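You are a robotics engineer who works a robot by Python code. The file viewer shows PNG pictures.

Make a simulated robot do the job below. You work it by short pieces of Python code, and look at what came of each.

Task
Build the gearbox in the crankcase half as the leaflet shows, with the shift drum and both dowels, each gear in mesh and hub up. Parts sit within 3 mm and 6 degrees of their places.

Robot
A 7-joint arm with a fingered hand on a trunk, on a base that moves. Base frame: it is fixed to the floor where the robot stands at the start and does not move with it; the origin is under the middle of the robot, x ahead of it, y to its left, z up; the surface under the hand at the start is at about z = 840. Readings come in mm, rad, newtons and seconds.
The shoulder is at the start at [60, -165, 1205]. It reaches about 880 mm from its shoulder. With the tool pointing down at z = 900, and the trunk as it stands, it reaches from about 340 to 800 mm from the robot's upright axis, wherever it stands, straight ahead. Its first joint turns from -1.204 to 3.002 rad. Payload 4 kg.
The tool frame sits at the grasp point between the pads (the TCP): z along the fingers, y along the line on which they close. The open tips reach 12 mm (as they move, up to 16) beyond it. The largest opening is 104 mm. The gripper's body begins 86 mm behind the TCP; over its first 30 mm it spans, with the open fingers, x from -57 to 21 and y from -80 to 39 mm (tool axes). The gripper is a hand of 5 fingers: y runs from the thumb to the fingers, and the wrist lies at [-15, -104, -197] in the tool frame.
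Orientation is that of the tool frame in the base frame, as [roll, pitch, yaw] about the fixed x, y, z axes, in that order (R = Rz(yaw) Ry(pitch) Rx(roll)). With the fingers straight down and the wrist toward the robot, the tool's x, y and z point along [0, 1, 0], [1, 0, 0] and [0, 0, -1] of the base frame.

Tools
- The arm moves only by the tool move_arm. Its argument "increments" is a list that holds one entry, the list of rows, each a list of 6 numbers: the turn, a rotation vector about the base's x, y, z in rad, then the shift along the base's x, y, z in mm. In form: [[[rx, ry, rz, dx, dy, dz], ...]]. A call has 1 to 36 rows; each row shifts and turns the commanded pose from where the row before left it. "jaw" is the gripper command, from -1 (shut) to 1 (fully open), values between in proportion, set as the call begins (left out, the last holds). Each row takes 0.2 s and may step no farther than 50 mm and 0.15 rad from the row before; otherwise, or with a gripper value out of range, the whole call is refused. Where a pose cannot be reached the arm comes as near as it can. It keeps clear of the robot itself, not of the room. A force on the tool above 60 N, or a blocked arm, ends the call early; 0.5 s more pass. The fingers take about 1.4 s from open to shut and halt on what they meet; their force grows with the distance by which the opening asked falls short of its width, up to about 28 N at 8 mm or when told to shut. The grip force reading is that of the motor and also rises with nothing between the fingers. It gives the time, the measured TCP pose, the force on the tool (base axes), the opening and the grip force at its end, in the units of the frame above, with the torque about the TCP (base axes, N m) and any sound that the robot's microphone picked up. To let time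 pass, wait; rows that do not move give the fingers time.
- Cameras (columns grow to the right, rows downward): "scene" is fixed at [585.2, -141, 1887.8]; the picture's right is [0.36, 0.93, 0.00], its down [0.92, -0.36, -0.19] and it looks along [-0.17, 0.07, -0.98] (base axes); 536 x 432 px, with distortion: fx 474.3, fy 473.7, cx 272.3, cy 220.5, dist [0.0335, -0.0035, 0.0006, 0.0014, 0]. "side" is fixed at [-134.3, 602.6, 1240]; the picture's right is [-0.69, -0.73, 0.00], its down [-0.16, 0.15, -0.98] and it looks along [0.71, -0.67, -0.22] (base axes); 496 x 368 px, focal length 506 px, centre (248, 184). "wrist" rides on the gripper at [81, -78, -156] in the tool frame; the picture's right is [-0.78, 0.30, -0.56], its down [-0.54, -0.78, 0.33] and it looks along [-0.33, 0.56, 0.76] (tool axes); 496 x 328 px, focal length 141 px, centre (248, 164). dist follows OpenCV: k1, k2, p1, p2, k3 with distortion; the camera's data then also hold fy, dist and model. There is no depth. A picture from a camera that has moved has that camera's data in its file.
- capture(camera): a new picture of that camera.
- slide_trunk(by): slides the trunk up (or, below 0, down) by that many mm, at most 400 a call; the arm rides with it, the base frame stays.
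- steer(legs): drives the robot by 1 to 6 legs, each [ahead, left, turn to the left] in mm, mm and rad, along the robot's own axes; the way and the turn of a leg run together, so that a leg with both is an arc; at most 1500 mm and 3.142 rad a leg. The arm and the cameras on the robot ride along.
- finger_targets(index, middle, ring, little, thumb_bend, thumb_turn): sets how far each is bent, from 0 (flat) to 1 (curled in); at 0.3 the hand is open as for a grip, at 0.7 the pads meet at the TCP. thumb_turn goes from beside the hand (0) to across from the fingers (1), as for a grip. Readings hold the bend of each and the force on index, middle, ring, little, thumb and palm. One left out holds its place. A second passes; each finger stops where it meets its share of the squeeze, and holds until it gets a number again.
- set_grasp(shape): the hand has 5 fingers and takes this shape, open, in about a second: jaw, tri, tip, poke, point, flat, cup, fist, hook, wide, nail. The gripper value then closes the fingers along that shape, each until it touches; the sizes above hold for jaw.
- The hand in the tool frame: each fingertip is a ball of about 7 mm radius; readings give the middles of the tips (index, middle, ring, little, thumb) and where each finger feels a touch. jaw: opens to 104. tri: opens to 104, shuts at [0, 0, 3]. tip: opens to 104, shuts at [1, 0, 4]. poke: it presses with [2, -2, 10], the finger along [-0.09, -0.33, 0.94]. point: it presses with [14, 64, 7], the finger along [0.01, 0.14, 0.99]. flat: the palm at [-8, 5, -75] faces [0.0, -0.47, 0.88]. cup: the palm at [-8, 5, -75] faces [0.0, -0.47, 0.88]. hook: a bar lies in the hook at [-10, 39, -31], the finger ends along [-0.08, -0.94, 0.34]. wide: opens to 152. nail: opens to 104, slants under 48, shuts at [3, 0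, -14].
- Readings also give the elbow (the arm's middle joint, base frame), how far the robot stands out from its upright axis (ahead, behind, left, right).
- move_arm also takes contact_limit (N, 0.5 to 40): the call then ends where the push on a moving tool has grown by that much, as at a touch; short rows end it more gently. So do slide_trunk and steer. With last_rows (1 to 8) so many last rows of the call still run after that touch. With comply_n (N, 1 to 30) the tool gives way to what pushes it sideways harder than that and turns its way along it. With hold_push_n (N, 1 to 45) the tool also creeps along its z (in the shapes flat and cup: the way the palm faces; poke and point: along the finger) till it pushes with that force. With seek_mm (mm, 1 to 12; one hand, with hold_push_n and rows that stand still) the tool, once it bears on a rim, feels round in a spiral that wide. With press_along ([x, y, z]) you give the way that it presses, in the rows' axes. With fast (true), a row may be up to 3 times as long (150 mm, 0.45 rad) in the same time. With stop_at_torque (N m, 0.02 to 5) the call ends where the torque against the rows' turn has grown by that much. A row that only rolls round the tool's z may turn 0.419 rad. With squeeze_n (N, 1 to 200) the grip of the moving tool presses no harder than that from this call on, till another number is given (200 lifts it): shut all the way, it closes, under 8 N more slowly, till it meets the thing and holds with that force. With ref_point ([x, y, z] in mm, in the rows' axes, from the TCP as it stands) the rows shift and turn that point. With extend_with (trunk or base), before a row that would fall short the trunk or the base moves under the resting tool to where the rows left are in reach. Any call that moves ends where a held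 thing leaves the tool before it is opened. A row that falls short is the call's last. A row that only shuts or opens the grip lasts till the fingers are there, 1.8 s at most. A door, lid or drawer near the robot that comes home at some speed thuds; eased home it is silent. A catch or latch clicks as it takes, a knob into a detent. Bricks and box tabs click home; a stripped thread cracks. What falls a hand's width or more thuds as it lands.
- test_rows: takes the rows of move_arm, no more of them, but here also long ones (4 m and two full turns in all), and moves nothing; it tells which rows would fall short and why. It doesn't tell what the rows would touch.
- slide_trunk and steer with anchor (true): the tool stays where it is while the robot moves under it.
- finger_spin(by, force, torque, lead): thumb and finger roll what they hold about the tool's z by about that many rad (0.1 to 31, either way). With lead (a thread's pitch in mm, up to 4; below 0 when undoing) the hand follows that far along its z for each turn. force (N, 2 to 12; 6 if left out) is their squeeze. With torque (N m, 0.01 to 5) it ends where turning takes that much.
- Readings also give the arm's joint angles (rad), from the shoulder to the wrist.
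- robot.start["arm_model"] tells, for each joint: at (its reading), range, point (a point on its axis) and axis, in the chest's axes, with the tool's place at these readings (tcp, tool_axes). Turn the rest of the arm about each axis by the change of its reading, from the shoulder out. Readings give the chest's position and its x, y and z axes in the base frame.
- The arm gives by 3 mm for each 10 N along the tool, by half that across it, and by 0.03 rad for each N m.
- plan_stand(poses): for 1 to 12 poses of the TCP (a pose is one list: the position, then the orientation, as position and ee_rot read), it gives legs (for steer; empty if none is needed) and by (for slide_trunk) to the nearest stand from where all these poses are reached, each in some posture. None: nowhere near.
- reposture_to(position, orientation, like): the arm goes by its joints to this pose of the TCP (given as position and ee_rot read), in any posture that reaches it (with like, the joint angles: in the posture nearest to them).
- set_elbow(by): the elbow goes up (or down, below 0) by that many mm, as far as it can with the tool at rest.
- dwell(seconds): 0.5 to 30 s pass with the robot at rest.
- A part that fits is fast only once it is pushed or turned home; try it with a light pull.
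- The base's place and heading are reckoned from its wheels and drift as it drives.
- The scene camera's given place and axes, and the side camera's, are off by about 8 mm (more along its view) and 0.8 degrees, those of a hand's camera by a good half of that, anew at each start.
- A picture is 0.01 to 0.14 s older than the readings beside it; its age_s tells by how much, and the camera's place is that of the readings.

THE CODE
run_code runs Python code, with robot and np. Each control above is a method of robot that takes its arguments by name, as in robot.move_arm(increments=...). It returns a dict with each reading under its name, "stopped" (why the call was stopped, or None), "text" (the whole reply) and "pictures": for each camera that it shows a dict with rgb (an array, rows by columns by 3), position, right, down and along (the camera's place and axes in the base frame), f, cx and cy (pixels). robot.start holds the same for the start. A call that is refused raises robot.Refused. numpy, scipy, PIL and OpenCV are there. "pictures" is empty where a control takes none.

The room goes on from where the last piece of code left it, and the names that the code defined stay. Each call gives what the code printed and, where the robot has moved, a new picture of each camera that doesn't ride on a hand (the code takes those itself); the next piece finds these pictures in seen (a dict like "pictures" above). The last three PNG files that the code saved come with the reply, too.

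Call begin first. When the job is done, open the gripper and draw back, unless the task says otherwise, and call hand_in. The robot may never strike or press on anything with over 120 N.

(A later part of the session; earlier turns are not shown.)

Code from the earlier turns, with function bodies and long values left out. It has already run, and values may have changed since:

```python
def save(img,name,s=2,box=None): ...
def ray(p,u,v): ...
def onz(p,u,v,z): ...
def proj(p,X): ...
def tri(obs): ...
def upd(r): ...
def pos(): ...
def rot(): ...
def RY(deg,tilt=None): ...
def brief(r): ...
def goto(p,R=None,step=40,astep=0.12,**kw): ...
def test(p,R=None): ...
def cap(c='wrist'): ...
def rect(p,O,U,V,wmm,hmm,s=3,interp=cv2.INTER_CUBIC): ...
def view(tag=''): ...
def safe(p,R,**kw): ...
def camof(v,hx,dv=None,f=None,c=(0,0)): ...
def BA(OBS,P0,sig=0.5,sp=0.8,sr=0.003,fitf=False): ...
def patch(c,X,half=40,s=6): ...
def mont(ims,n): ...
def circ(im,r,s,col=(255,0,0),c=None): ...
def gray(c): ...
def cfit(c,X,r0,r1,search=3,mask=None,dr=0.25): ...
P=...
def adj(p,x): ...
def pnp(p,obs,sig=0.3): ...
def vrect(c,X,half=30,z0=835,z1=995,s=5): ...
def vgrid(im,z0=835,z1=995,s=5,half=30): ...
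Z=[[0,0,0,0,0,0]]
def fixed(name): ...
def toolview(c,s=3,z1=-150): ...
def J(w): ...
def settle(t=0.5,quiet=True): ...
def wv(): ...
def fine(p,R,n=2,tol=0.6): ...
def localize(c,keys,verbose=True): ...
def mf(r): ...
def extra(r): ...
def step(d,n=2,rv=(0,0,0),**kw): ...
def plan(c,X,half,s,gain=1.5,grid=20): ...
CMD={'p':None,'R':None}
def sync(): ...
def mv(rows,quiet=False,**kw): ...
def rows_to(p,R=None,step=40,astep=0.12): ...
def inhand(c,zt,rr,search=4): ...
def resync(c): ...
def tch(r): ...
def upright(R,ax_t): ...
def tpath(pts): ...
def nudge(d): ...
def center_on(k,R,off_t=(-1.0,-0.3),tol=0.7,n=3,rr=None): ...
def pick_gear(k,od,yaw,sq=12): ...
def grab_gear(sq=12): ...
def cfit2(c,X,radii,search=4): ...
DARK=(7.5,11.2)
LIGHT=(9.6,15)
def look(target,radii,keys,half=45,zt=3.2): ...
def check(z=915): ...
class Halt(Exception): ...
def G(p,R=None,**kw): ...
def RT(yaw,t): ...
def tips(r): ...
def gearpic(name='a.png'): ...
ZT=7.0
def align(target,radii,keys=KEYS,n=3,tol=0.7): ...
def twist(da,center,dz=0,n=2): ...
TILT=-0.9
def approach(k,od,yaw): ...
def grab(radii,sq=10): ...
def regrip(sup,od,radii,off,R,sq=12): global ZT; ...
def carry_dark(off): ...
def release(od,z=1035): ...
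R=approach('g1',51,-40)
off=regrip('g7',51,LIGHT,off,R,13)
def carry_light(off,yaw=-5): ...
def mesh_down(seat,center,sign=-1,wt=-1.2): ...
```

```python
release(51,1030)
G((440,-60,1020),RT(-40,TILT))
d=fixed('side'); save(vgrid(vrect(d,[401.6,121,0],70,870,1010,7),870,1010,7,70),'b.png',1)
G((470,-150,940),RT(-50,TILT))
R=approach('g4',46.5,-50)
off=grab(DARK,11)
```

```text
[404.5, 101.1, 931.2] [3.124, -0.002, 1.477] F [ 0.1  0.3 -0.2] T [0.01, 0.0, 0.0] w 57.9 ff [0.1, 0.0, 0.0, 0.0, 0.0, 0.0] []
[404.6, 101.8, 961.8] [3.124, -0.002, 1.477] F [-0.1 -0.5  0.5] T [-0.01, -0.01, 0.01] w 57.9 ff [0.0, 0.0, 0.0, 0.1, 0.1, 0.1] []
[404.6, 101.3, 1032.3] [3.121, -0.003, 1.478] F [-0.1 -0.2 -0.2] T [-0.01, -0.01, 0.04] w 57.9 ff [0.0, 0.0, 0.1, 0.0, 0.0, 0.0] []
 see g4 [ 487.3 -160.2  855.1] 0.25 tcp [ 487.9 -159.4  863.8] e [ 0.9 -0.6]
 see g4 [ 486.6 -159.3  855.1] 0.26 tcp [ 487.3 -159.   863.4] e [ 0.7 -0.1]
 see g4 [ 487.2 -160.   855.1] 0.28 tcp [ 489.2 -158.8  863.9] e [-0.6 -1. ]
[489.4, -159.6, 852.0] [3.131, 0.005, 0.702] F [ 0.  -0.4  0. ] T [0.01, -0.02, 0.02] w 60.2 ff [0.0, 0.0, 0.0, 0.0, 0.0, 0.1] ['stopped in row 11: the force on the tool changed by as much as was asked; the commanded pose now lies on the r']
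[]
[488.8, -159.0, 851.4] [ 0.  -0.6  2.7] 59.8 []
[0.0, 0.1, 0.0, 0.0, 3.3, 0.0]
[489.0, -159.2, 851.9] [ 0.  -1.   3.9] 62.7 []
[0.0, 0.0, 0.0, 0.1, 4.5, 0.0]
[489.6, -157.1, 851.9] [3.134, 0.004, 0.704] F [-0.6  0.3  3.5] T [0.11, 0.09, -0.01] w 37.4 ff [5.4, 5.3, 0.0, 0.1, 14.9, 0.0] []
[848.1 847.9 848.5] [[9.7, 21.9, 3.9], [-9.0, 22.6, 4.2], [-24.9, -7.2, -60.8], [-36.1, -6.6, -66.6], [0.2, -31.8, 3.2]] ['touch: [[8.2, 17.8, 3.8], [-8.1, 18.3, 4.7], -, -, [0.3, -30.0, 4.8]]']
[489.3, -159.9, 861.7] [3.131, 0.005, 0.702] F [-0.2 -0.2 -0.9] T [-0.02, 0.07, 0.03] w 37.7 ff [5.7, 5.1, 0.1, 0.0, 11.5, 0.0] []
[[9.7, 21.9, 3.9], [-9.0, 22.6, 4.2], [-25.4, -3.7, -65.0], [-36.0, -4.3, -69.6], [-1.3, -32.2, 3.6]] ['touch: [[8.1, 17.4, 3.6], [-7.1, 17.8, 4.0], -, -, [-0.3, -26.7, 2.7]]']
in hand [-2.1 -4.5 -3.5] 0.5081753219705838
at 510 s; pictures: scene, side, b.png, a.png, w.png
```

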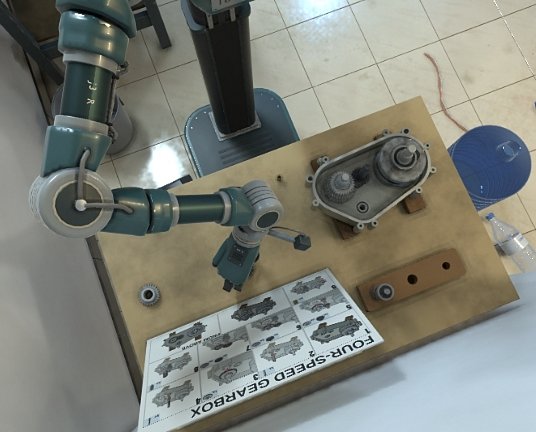

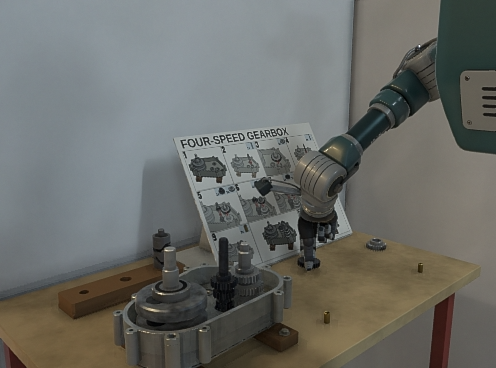

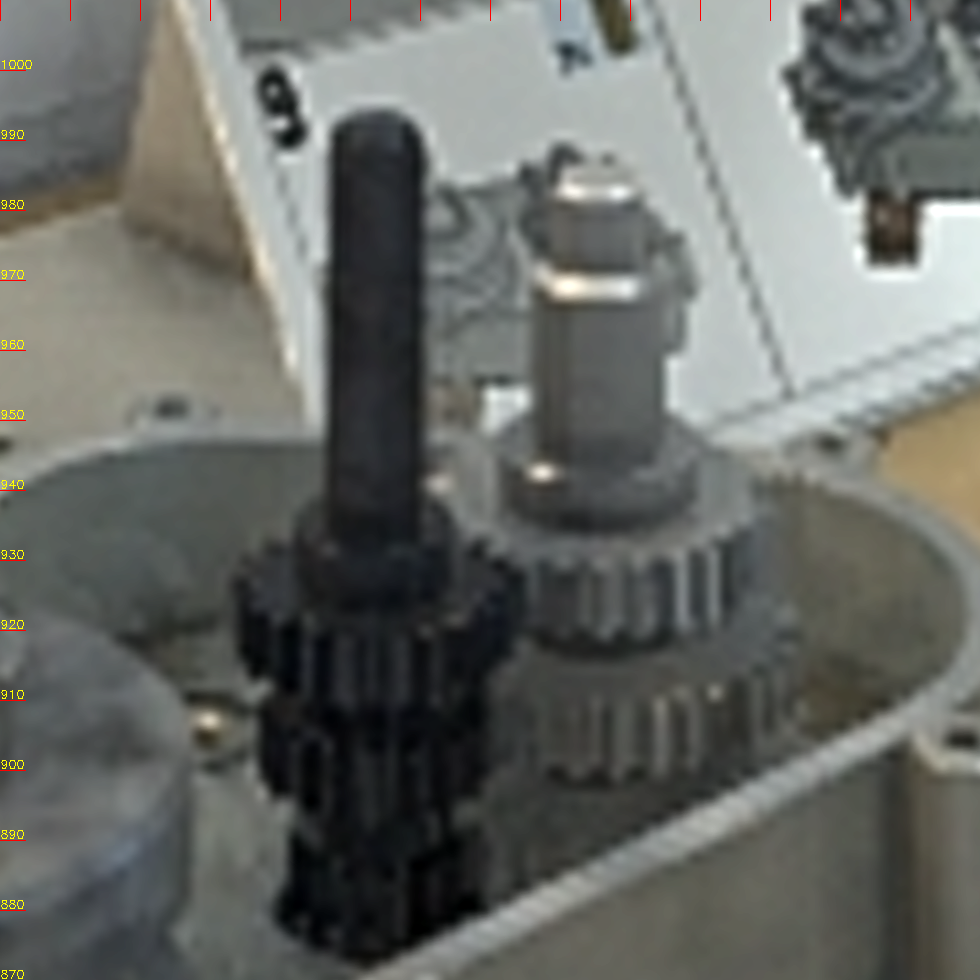

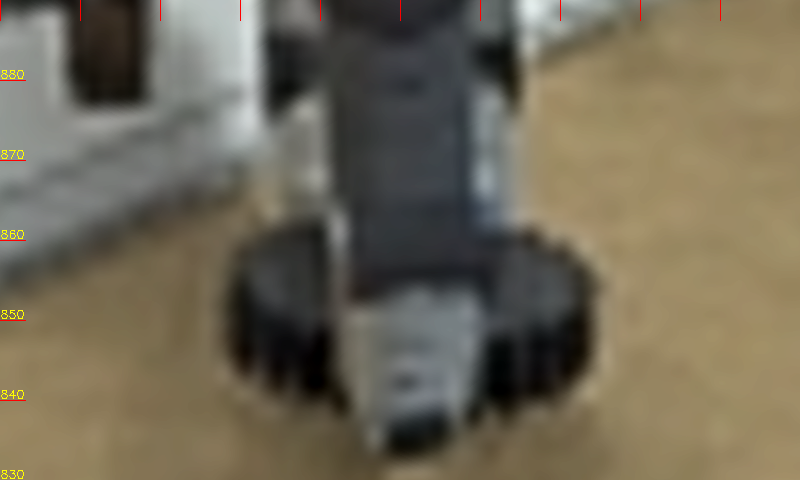

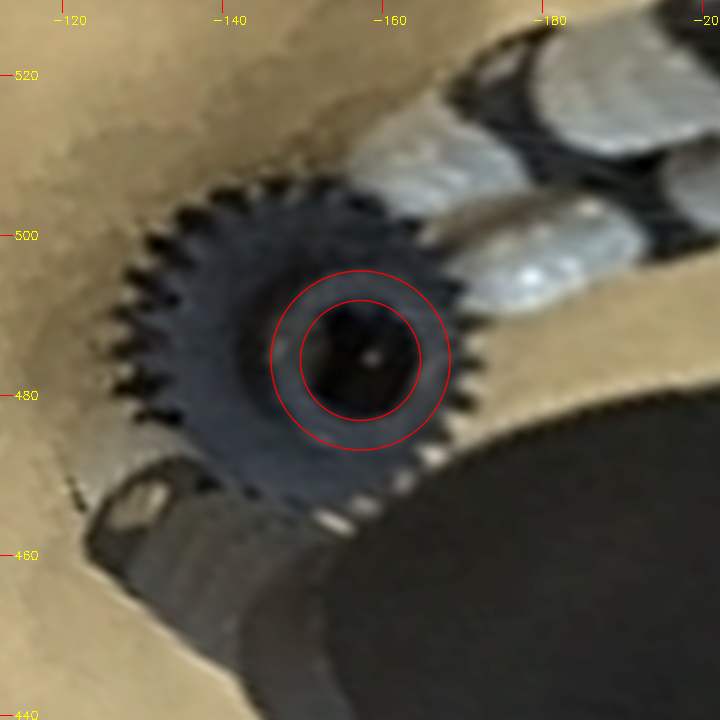

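```python
off=regrip('g7',46.5,DARK,off,R,13)
```

```text
over support [-0.2  2.4] 0.46
over support [0.6 1.1] 0.47
[469.3, -374.0, 870.0] [3.124, 0.0, 0.701] F [-0.7  0.5  0.6] T [0.01, 0.08, -0.02] w 35.9 ff [5.0, 6.7, 0.0, 0.0, 12.7, 0.1] ['stopped in row 13: the force on the tool changed by as much as was asked; the commanded pose now lies on the r']
[469.5, -373.9, 869.8] [-0.6 -0.6  2. ] 35.9 []
resting [-1.7 -3.6 -3.9] 0.44
[466.8, -373.6, 864.1] [3.124, 0.0, 0.703] F [-0.  -0.   0.1] T [0.0, 0.0, 0.0] w 59.2 ff [0.0, 0.0, 0.0, 0.1, 0.0, 0.1] []
[861.1 860.6 860.6]
[ 465.8 -373.3  864.4] [-0.3 -1.3 -8.6] 0.4043177642005356
[467.1, -373.3, 863.8] [3.124, 0.0, 0.701] F [-0.2  0.1  0.1] T [0.01, 0.02, -0.01] w 38.8 ff [6.1, 6.9, 0.1, 0.0, 12.9, 0.0] []
[860.4 860.6 860.3] [[9.6, 23.9, 3.8], [-8.9, 25.2, 3.6], [-24.6, -6.1, -62.1], [-35.5, -6.9, -67.8], [0.1, -29.4, 3.0]] ['touch: [[6.0, 19.9, 4.2], [-7.6, 21.0, 4.5], -, -, [-1.0, -26.2, 3.7]]']
ZT 8.872492467654979
[467.2, -373.1, 877.4] [3.124, 0.0, 0.701] F [ 0.1 -0.1 -0.7] T [0.03, -0.01, 0.03] w 38.8 ff [6.0, 6.8, 0.0, 0.1, 12.9, 0.0] []
[[9.6, 23.9, 3.8], [-8.9, 25.2, 3.6], [-25.1, -5.3, -64.9], [-36.2, -4.8, -69.1], [0.1, -29.4, 3.0]] ['touch: [[7.1, 20.3, 3.8], [-6.9, 21.0, 4.2], -, -, [-0.1, -25.3, 3.1]]']
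in hand [-1.  -1.9 -8.9] 0.43074660684810084
at 529 s; pictures: scene, side, a.png, w.png
```

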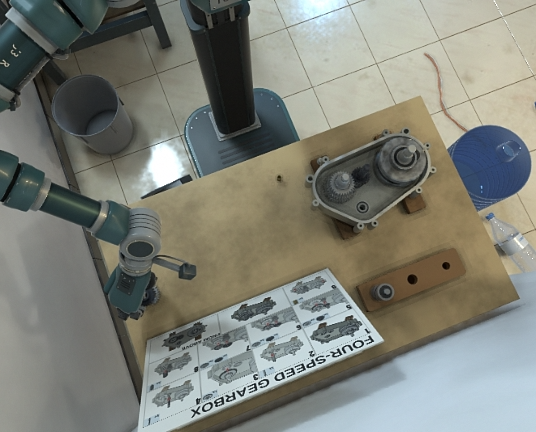

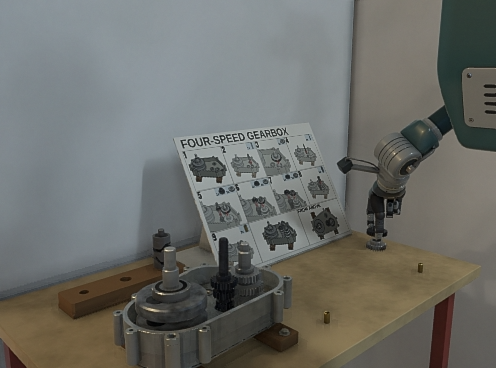

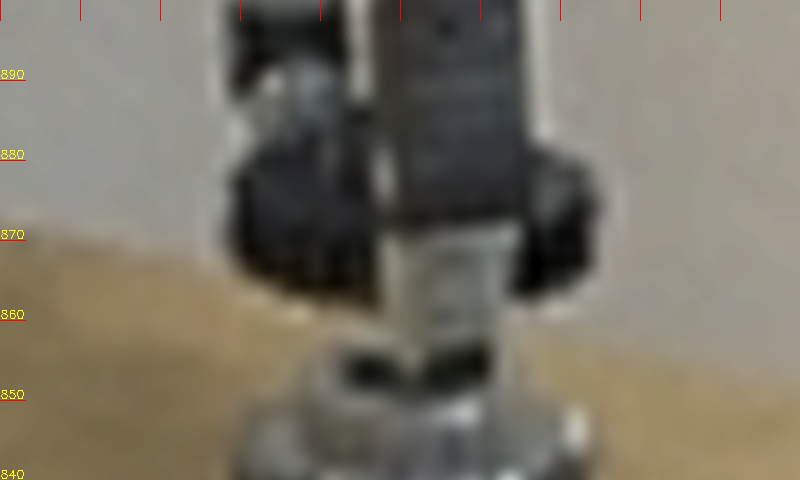

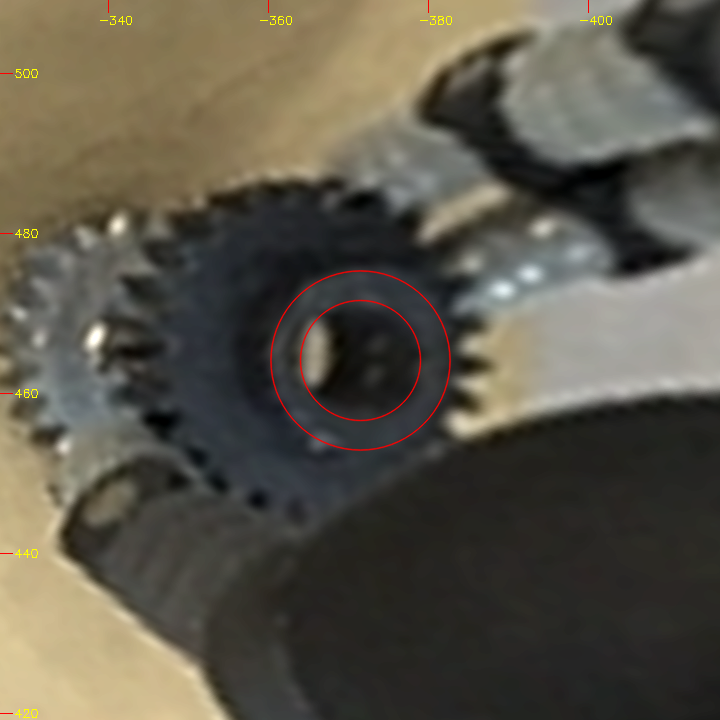

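```python
G((455,-330,915),None,step=18)
e,c=carry_dark(off)
```

```text
[400.1, 141.8, 1015.6] [3.119, -0.002, -1.31] F [-0.4  0.4 -1.1] T [-0.02, 0.01, -0.01] w 35.9 ff [6.0, 8.0, 0.1, 0.1, 13.4, 0.0] []
tcp [ 399.6  142.5 1015.6] cmd [ 400.1  140.8 1015. ] offs [[-0.0, 2.0], [-0.2, 1.8], [-0.1, 2.0], [-0.0, 1.9], [-0.6, 1.5]] 
 in hand [ 0.7 -2.3 -8.9] 0.52  ERR [ 0.6 -1.7]
tcp [ 397.1  141.6 1015.6] cmd [ 399.7  142.1 1015. ] offs [[-2.0, 0.2], [-2.0, 0.4], [-2.0, 0.3], [-1.8, 0.4], [-2.3, 0.0]] 
 in hand [ 0.2 -1.5 -8.9] 0.56  ERR [-1.  -0.7]
tcp [ 399.2  142.5 1015.6] cmd [ 400.4  142.7 1015. ] offs [[-0.4, 0.2], [-1.0, 0.2], [-0.4, 0.3], [-0.5, 0.2], [-0.8, -0.2]] 
 in hand [ 0.  -1.6 -8.9] 0.56  ERR [-0.2  0.5]
at 543 s; pictures: scene, side, w.png, a.png
```

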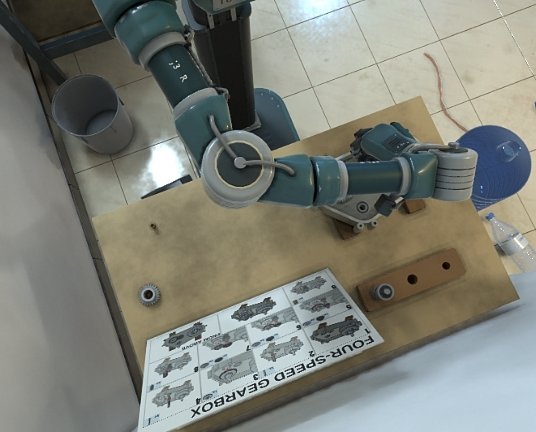

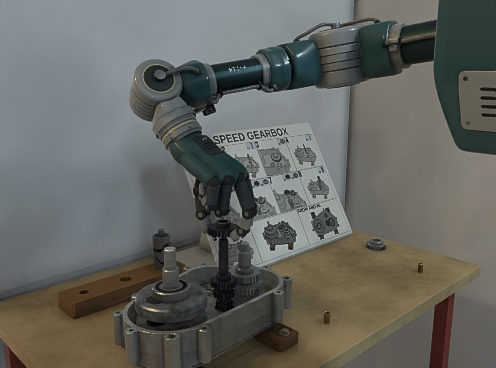

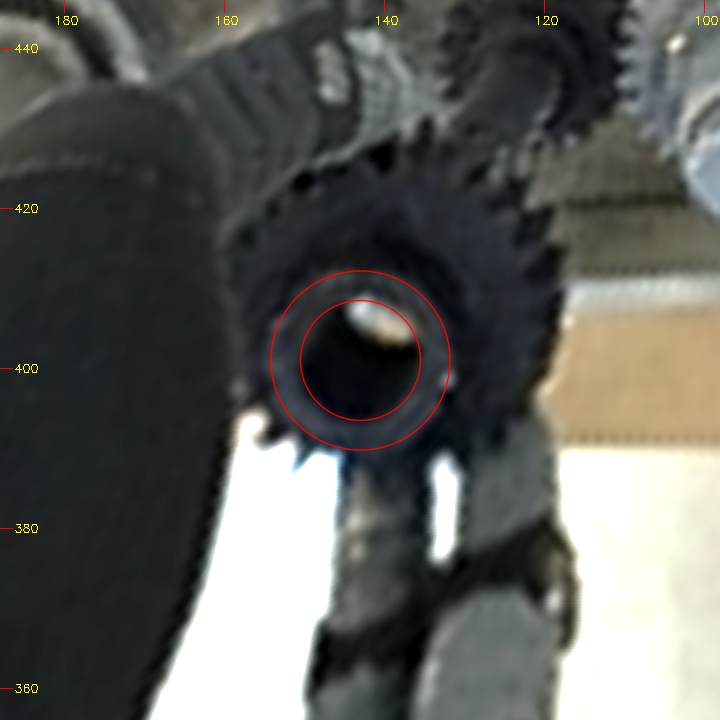

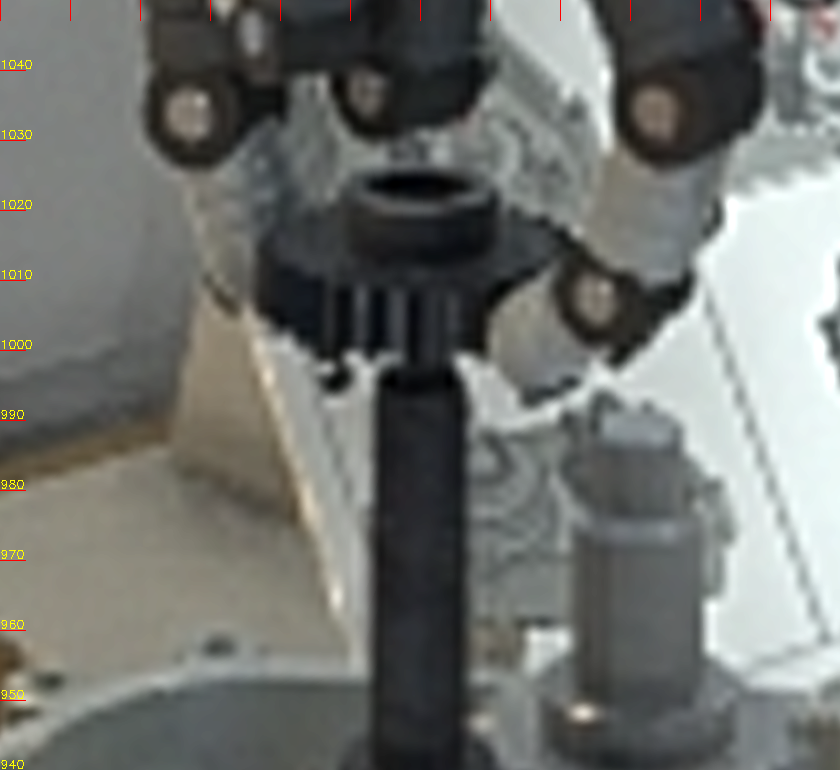

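```python
r=mv([[0,0,0,0,0,-2]]*12,contact_limit=4)
if not r['stopped']:
    r=mv([[0,0,0,0,0,-4]]*8+[[0,0,0,0,0,-1.5]]*10,contact_limit=4)
r=settle(quiet=False); print('seat',960-ZT)
if abs(pos()[2]-(960-ZT))<3:
    release(46.5,1040)
    G((402,100,1050),RY(-100),step=30)
    G((420,-100,1030),RT(-40,TILT))
    d=fixed('side'); save(vgrid(vrect(d,[401.6,121,0],70,870,1010,7),870,1010,7,70),'b.png',1)
    G((450,-340,940),RT(-45,TILT))
    R=approach('g7',43.5,-45)
else: check(950)
```

```text
[399.7, 142.9, 992.1] [3.119, -0.002, -1.31] F [ 0.9 -0.1 -1.2] T [0.0, 0.01, 0.04] w 36.7 ff [6.1, 9.1, 0.1, 0.0, 14.5, 0.1] []
[400.3, 143.6, 951.4] [3.119, -0.004, -1.31] F [0.4 0.2 1.6] T [0.0, -0.03, -0.03] w 37.6 ff [6.0, 9.3, 0.0, 0.0, 14.8, 0.0] ['stopped in row 17: the force on the tool changed by as much as was asked; the commanded pose now lies on the r']
time=550.5 position=[400.3, 143.6, 951.4] ee_rot=[3.119, -0.002, -1.31] ft_force=[-0.5, -0.9, -0.4] ft_torque=[0.0, -0.01, 0.0] grip_width=38.0 gripper_force=12.8 finger forces=[5.8, 9.3, 0.1, 0.0, 14.7, 0.0] 
   > mean force: [-0.64, -0.59, -0.13]
   > touch: [[7.2, 19.6, 3.7], [-7.4, 19.8, 3.1], -, -, [-0.3, -24.8, 3.1]]
seat 951.127507532345
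[400.3, 143.8, 951.4] [3.119, -0.002, -1.31] F [ 0.1 -0.3  0.1] T [0.02, -0.01, -0.03] w 54.9 ff [0.0, 0.1, 0.1, 0.1, 0.0, 0.0] []
[401.8, 141.8, 980.1] [3.119, -0.002, -1.31] F [ 0.1 -0.8 -0.4] T [-0.01, 0.0, -0.04] w 54.9 ff [0.0, 0.1, 0.0, 0.0, 0.0, 0.0] []
[400.2, 143.0, 1040.5] [3.12, -0.003, -1.309] F [1.2 0.6 0.8] T [-0.02, 0.02, 0.02] w 54.9 ff [0.0, 0.0, 0.0, 0.0, 0.1, 0.0] []
 see g7 [ 462.  -369.2  855. ] 0.27 tcp [ 462.5 -370.4  864.7] e [0.9 1.5]
 see g7 [ 462.8 -369.8  855. ] 0.27 tcp [ 464.3 -369.6  865.5] e [-0.   0.1]
at 569 s; pictures: scene, side, b.png, w.png
```

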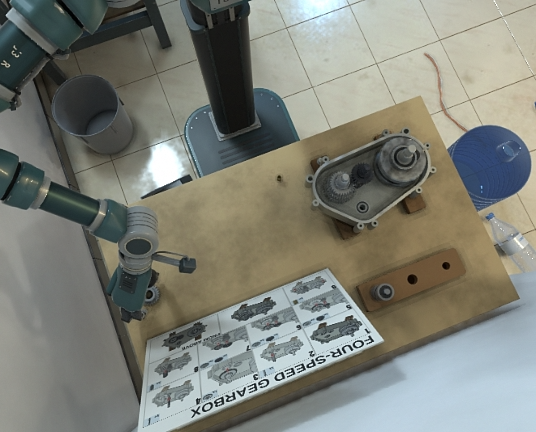

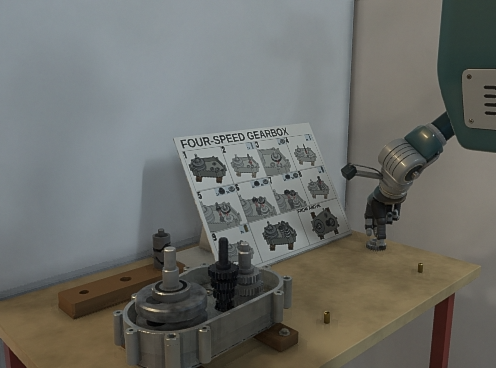

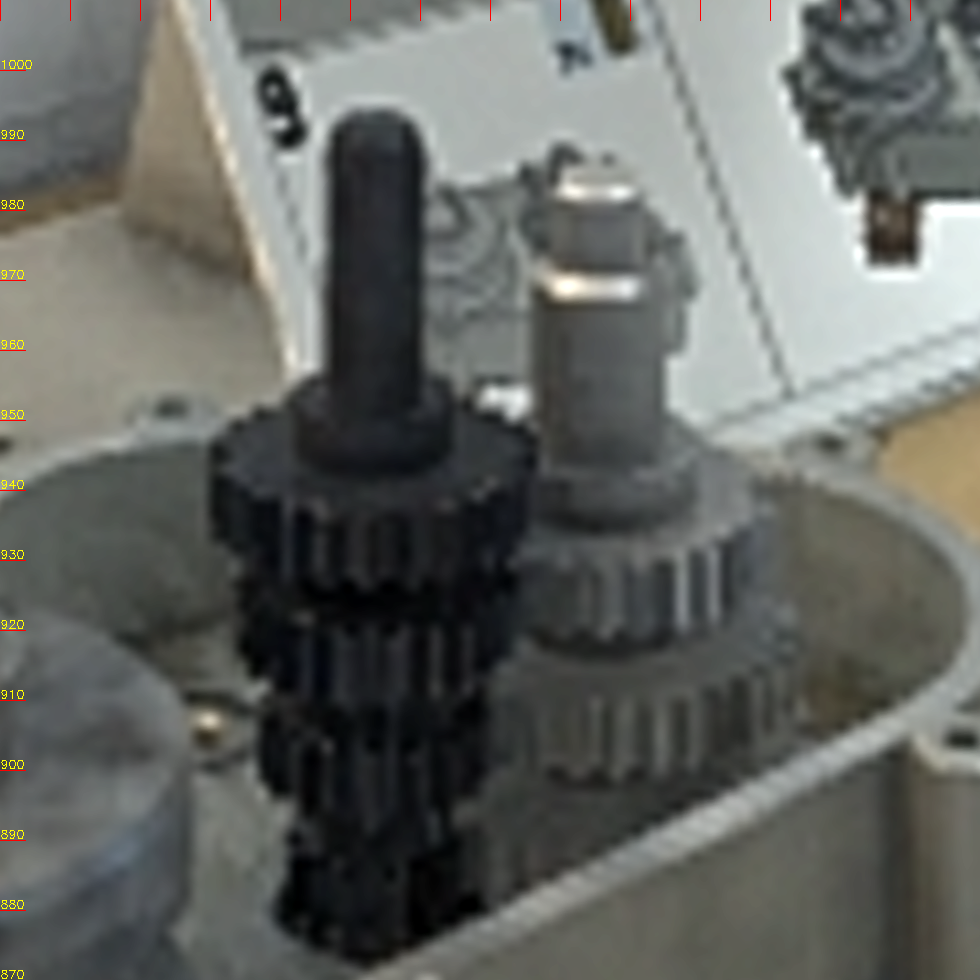

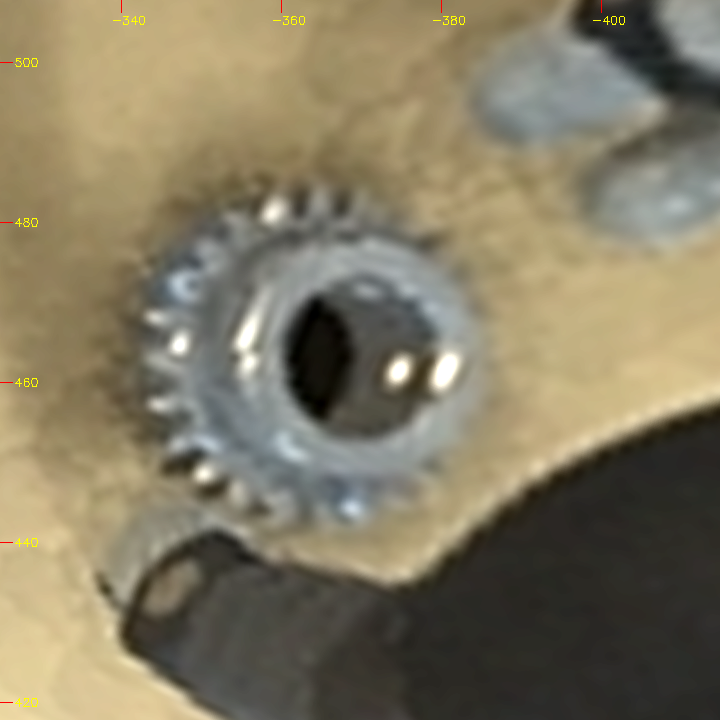

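```python
off=grab(LIGHT,9)
for i in range(3):
    r=mv([[0,0,0,0,0,5],[0,0,0,0,0,-5]]*4+Z*2); print(r['fingertips'],tch(r))
    c,i2=gearpic(); Y,s=cfit2(c,c['tcp']+[0,0,3.5],LIGHT); print(c['R'].inv().apply(Y-c['tcp']),s)
    if r['stopped']: break
save(i2,'b.png',1)
```

```text
[464.7, -368.5, 851.9] [3.13, -0.004, 0.788] F [0.  0.2 0.4] T [-0.01, -0.02, -0.01] w 57.6 ff [0.0, 0.1, 0.1, 0.0, 0.0, 0.1] ['stopped in row 12: the force on the tool changed by as much as was asked; the commanded pose now lies on the r']
[]
[464.2, -368.1, 851.6] [-0.3 -0.5  1.8] 57.0 []
[0.0, 0.0, 0.1, 0.0, 1.8, 0.0]
[464.4, -368.2, 851.6] [0.3 0.4 1.7] 57.0 []
[0.1, 0.0, 0.0, 0.1, 1.9, 0.0]
[465.4, -368.1, 851.7] [ 0.9 -0.3  4.6] 56.9 []
[0.0, 0.0, 0.0, 0.1, 4.5, 0.1]
[464.9, -368.0, 851.7] [3.132, -0.004, 0.786] F [-0.4  0.9  4.9] T [0.16, 0.1, -0.01] w 36.0 ff [5.6, 3.5, 0.0, 0.0, 12.2, 0.0] []
[848.6 848.4 848.1] [[8.8, 19.3, 3.3], [-9.5, 21.7, 3.5], [-25.2, -7.2, -58.4], [-35.6, -8.4, -65.0], [-0.7, -33.6, 3.3]] ['touch: [[6.6, 16.2, 6.0], [-7.1, 16.3, 2.9], -, -, [0.5, -31.4, 5.9]]']
[463.2, -369.1, 861.6] [3.129, -0.002, 0.787] F [-0.1  0.1 -1.1] T [0.01, 0.01, 0.01] w 35.1 ff [5.3, 3.8, 0.0, 0.0, 9.3, 0.0] []
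[[8.8, 19.3, 3.3], [-9.5, 21.7, 3.5], [-25.0, -3.7, -65.9], [-37.0, -6.9, -70.9], [-0.7, -33.6, 3.3]] ['touch: [[7.3, 14.0, 4.2], [-7.0, 15.3, 3.1], -, -, [-0.1, -28.5, 3.5]]']
in hand [ 2.2 -2.7 -3.5] 0.36305864472762445
[464.6, -369.7, 861.9] [3.129, -0.002, 0.787] F [-0.2  0.1 -1.1] T [-0.02, -0.03, 0.03] w 35.1 ff [5.4, 3.8, 0.0, 0.0, 9.2, 0.0] []
[[8.8, 19.3, 3.3], [-9.5, 21.7, 3.5], [-25.0, -3.7, -65.9], [-37.0, -6.9, -70.9], [-0.7, -33.6, 3.3]] ['touch: [[7.3, 13.5, 4.1], [-7.4, 16.0, 2.4], -, -, [0.2, -28.1, 3.5]]']
[ 2.1 -3.2 -3.5] 0.3542128884811893
[465.1, -370.0, 861.6] [3.129, -0.002, 0.787] F [ 0.4 -0.3 -1.2] T [-0.03, 0.0, 0.0] w 35.1 ff [5.3, 3.8, 0.1, 0.0, 9.2, 0.0] []
[[8.8, 19.3, 3.3], [-9.5, 21.7, 3.5], [-25.0, -3.7, -65.9], [-37.0, -6.9, -70.9], [-0.7, -33.6, 3.3]] ['touch: [[7.0, 14.4, 4.5], [-6.8, 16.7, 3.2], -, -, [-0.1, -28.1, 2.8]]']
[ 2.1 -2.7 -3.5] 0.3578656152765729
[464.8, -370.7, 860.8] [3.129, -0.002, 0.787] F [-0.1  0.  -1.2] T [0.01, 0.04, -0.04] w 35.2 ff [5.5, 4.0, 0.0, 0.0, 9.3, 0.0] []
[[8.8, 19.3, 3.3], [-9.5, 21.7, 3.5], [-25.0, -3.7, -65.9], [-37.0, -6.9, -70.9], [1.5, -32.4, 3.7]] ['touch: [[7.0, 14.4, 3.7], [-7.1, 15.9, 2.8], -, -, [-0.1, -28.3, 3.4]]']
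[ 2.2 -2.7 -3.5] 0.36083903920335825
at 584 s; pictures: scene, side, a.png, w.png, b.png
```

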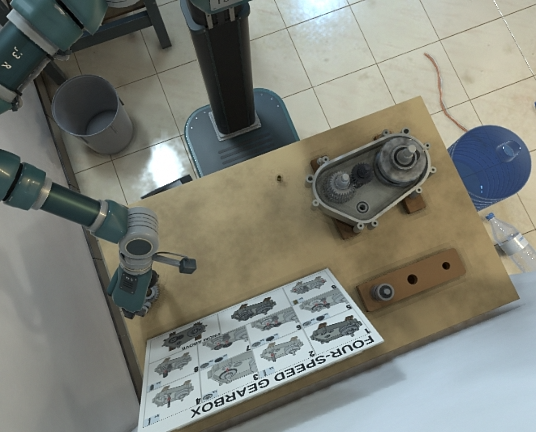

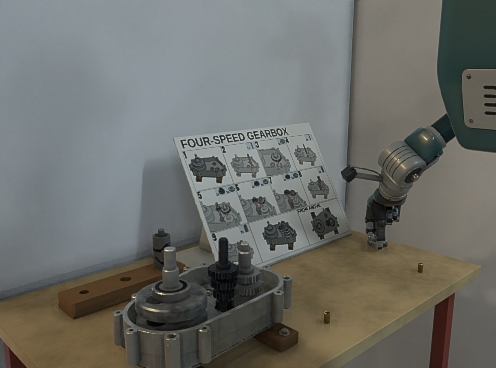

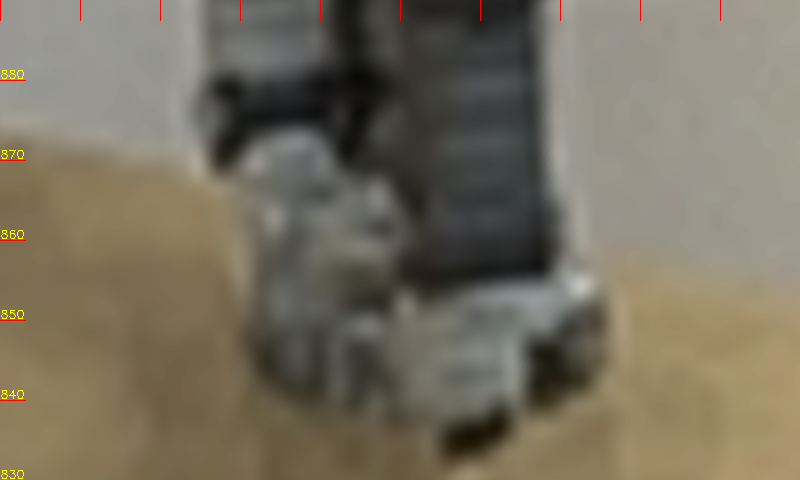

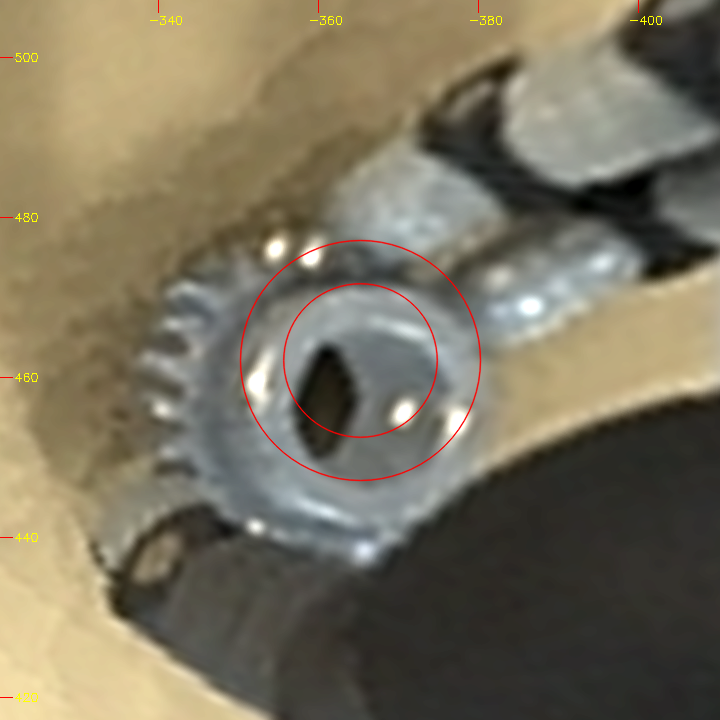

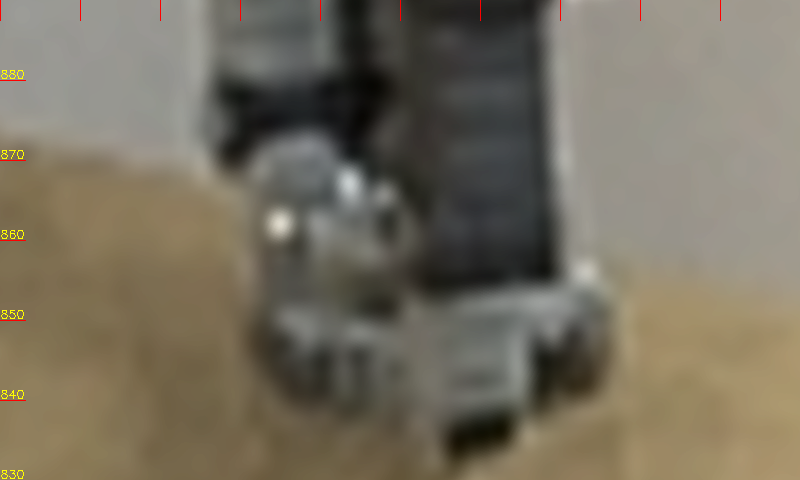

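```python
ZT=3.5
c=wv(); Y,s=cfit2(c,c['tcp']+[0,0,ZT]+c['R'].apply([-3.5,-6,0]),LIGHT); off=c['R'].inv().apply(Y-c['tcp'])*[1,1,0]; print(off,s)
GUESS=off.copy()
def look(target,radii,keys,half=45,zt=3.2):
    c=wv(); offs=localize(c,keys,False); o=np.median(offs,axis=0) if len(offs) else np.zeros(2)
    Y,s=cfit2(c,c['tcp']+[0,0,zt]+c['R'].apply(GUESS)*[1,1,0],radii,search=3)
    e=Y[:2]-o-np.array(target)[:2]
    print('tcp',c['tcp'],'cmd',CMD['p'],'offs',np.round(offs,1).tolist(),'\n in hand',c['R'].inv().apply(Y-c['tcp']),round(s,2),' ERR',e)
    im=plan(c,Y,half,8,1.9)
    for q in radii: circ(im,q,8)
    save(im,'w.png',1)
    d=fixed('side'); z=int(c['tcp'][2]/10)*10; save(vgrid(vrect(d,target,60,z-70,z+40,7),z-70,z+40,7,60),'a.png',1)
    return e,c
sync()
G((455,-340,880),None,step=10)
G((420,-60,885),RT(-25,TILT),step=18,quiet=False)
G((410,-40,1020),RT(-15,TILT),step=14,quiet=False)
R=RT(-5,TILT)
tp=np.r_[P['b1'][:2],1020]-R.apply(off)
G(tp,R,step=15)
G(tp-[0,0,18],R,step=9,quiet=False)
e,c=align(P['b1'],LIGHT,keys=['b3','k0','k2','dh1'])
```

```text
[-2.6 -6.  -0. ] 0.5100549134446717
[418.9, -58.1, 886.6] [3.123, -0.008, 1.131] F [ 0.2  0.3 -0.6] T [0.0, -0.03, -0.01] w 35.1 ff [5.3, 4.3, 0.0, 0.1, 9.6, 0.0] []
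[407.7, -39.7, 1021.1] [3.128, -0.006, 1.305] F [-0.2 -0.4 -0.5] T [-0.02, -0.02, -0.01] w 35.1 ff [5.5, 4.1, 0.0, 0.1, 9.5, 0.1] []
[408.8, 103.5, 1002.8] [3.127, -0.006, 1.481] F [ 1.1  1.  -1.4] T [-0.05, -0.01, 0.0] w 35.1 ff [5.4, 4.1, 0.0, 0.1, 9.5, 0.0] []
tcp [ 407.9  104.1 1002.7] cmd [ 407.8  101.6 1002.1] offs [[-0.3, -0.1], [-0.0, -0.1], [-0.5, 0.2], [-0.3, 0.2]] 
 in hand [-2.8 -5.5 -3.6] 0.49  ERR [0.8 2.2]
tcp [ 407.4  101.6 1002.5] cmd [ 407.2   99.9 1002.1] offs [[-0.0, -0.2], [0.4, -0.3], [-0.5, -0.1], [-0.1, -0.3]] 
 in hand [-2.8 -5.6 -3.6] 0.48  ERR [0. 0.]
at 597 s; pictures: scene, side, w.png, a.png
```

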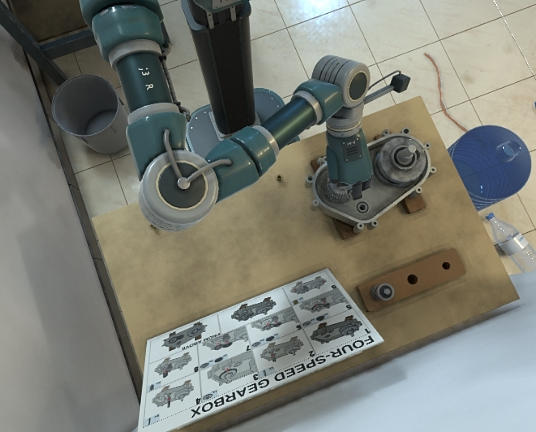

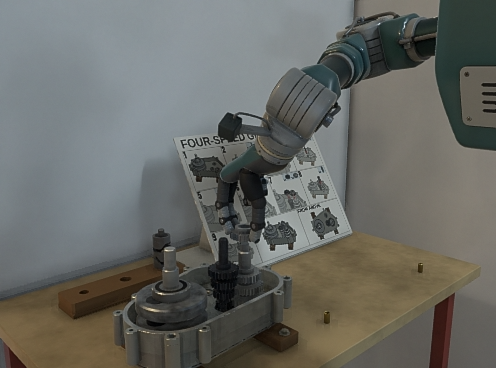

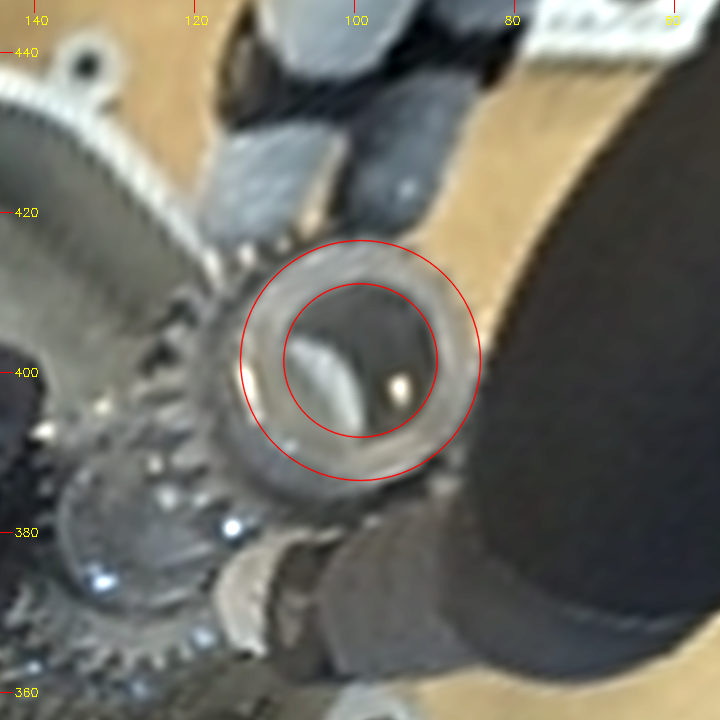

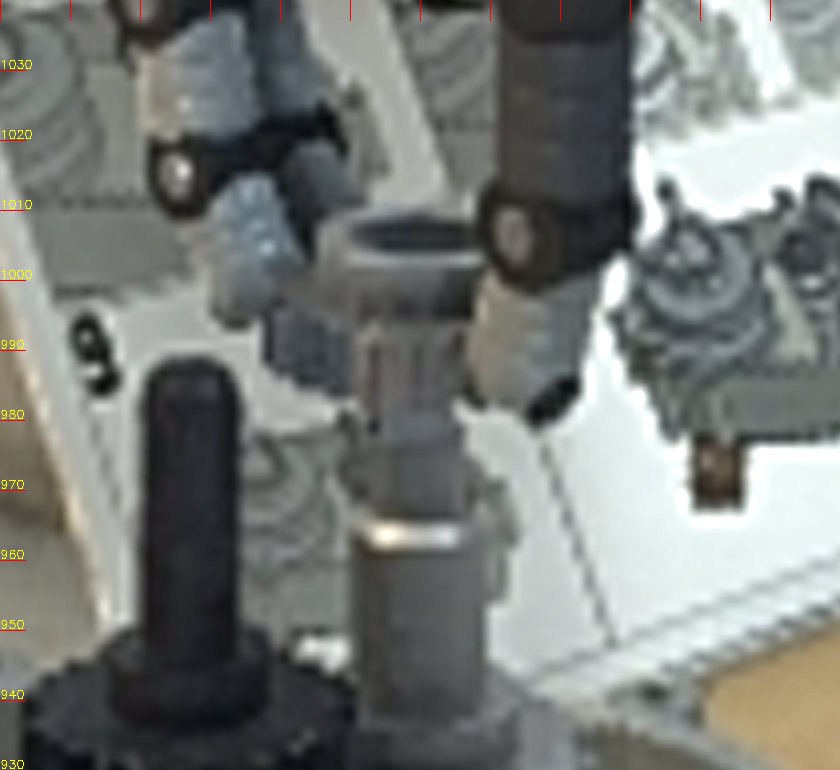

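```python
mesh_down(960-ZT,P['b1'],-1,-1.0)
check(952)
```

```text
[407.2, 101.8, 973.6] [3.129, -0.005, 1.48] F [ 0.7  1.  -1. ] T [0.0, -0.01, 0.01] w 33.8 ff [5.2, 4.8, 0.0, 0.0, 9.6, 0.0] []
[406.1, 100.9, 964.9] [3.129, -0.005, 1.48] F [1.3 0.6 1.4] T [0.01, -0.01, 0.0] w 33.8 ff [5.7, 4.9, 0.0, 0.0, 9.9, 0.0] ['stopped in row 10: the force on the tool changed by as much as was asked; the commanded pose now lies on the r']
[406.2 100.8 964.8] [ 0.6 -0.   1.4]
[407.5, 101.7, 963.5] -7.2 [ 0.3  0.  -0.9] [0.0, -0.01, -0.01] 35.5 []
[406.3, 102.8, 955.6] [3.121, -0.003, 1.445] F [ 0.3 -0.4  0. ] T [-0.01, 0.01, -0.01] w 35.1 ff [5.8, 5.1, 0.0, 0.0, 10.6, 0.0] ['stopped in row 11: the force on the tool changed by as much as was asked; the commanded pose now lies on the r']
down [406.3 102.9 955.6] [ 0.1 -0.3  0.8]
end [406.3 102.9 955.6] seat 956.5
at 606 s; pictures: scene, side, w.png, a.png
```

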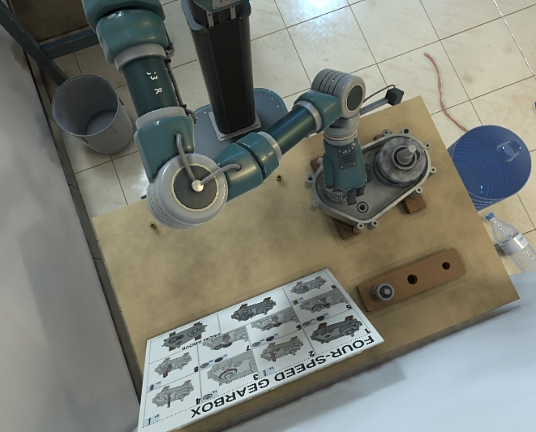

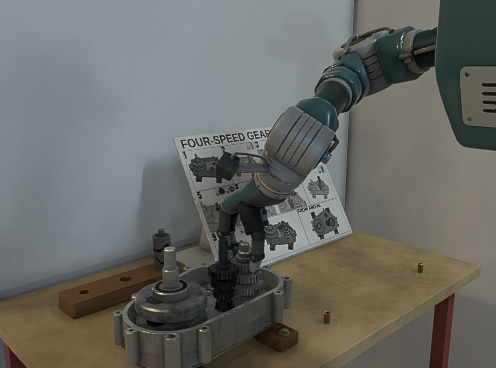

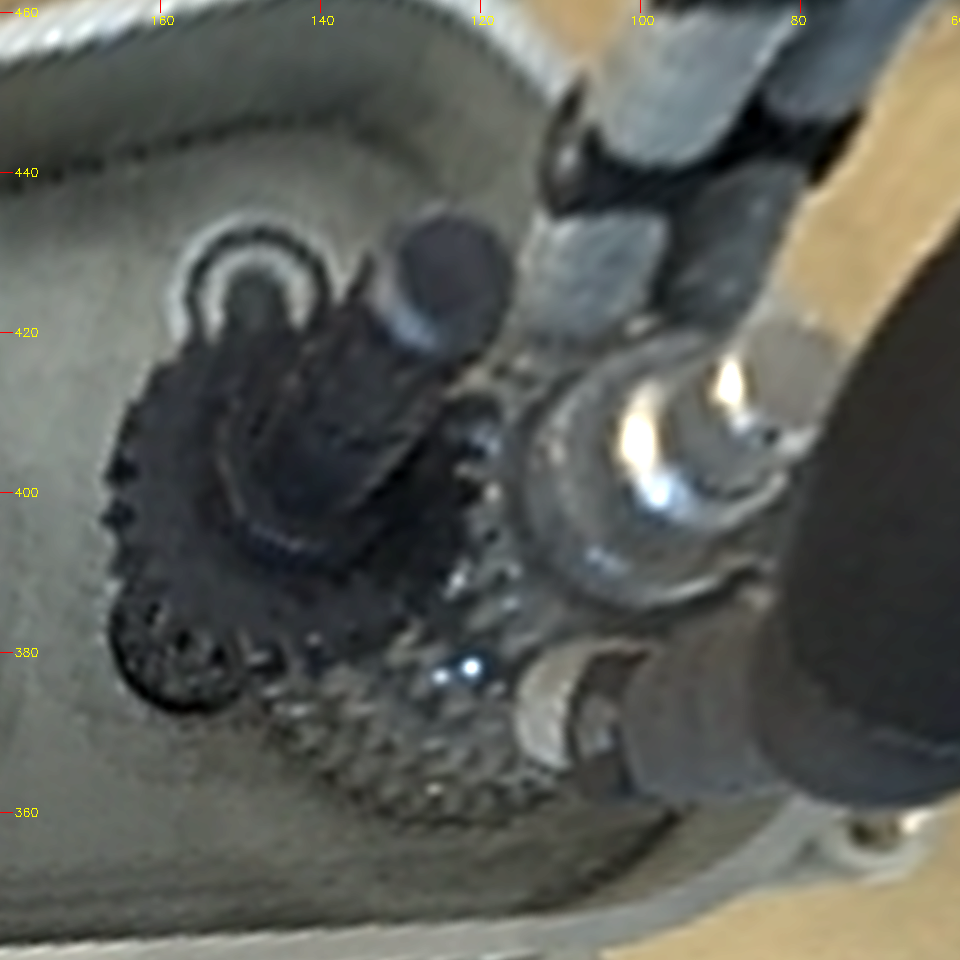

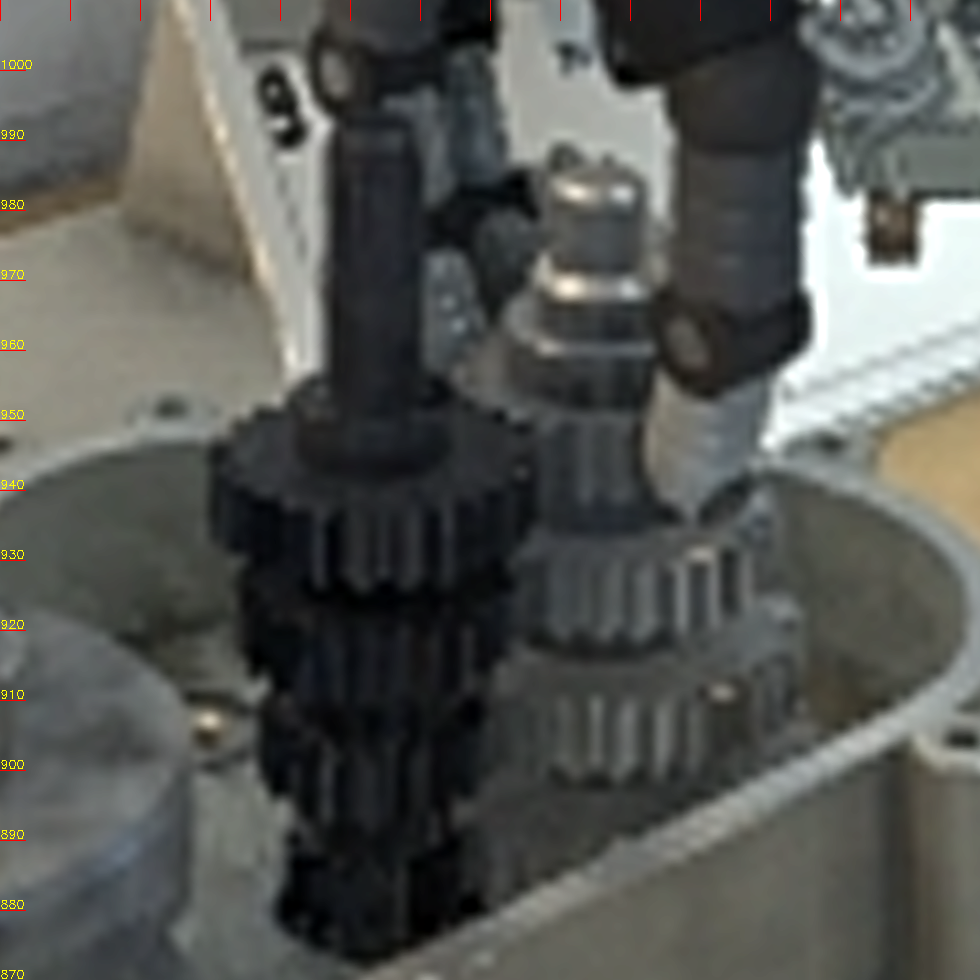

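```python
release(43.5,1040)
for y in (55,70,85):
    tpath([((520,130,1040),RY(20)),((460,130,1040),RY(y)),((460,130,938),RY(y))])
G((560,110,1030),RY(0))
d=fixed('side'); save(vgrid(vrect(d,[401.6,121,0],70,870,1010,7),870,1010,7,70),'b.png',1)
mv(Z,jaw=J(54),quiet=True)
G((640,94.3,1000),RY(0)); G((640,94.3,962),RY(0),step=15)
settle(); c=wv(); d=fixed('side')
Y,s=cfit2(c,[640.8,94.3,930],(12.5,16)); print(Y,s,c['tcp'])
im=plan(c,Y,35,10,1.8); [circ(im,q,10) for q in (12.5,16)]; save(im,'w.png',1)
save(mont([vgrid(vrect(cc,P['drum'],40,840,1000),840,1000,5,40) for cc in (c,d)],2),'a.png',1)
```

```text
[406.3, 103.1, 955.4] [3.121, -0.003, 1.445] F [-0.2  0.   0.4] T [-0.02, -0.02, 0.01] w 52.0 ff [0.0, 0.0, 0.1, 0.0, 0.3, 0.1] []
[406.8, 100.9, 984.5] [3.117, -0.002, 1.446] F [0.5 1.  0.7] T [-0.01, 0.01, -0.01] w 51.7 ff [0.0, 0.0, 0.1, 0.0, 0.0, 0.1] []
[407.6, 101.0, 1041.1] [3.117, -0.002, 1.446] F [-0.7  0.1 -0.3] T [-0.01, 0.02, -0.02] w 51.7 ff [0.0, 0.0, 0.0, 0.0, 0.0, 0.1] []
every row is in reach
every row is in reach
would fall short: row 2, 3 (row 2: joint 7 at its end (1 is at the shoulder); short by 8.0 mm and 0.157 rad; another posture of the arm reaches the last pose; with extend_with the robot looks for a place from which the rows are in reach)
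[642.7  93.1 930. ] 0.38277528094342633 [638.7  97.1 960.6]
at 617 s; pictures: scene, side, b.png, w.png, a.png
```

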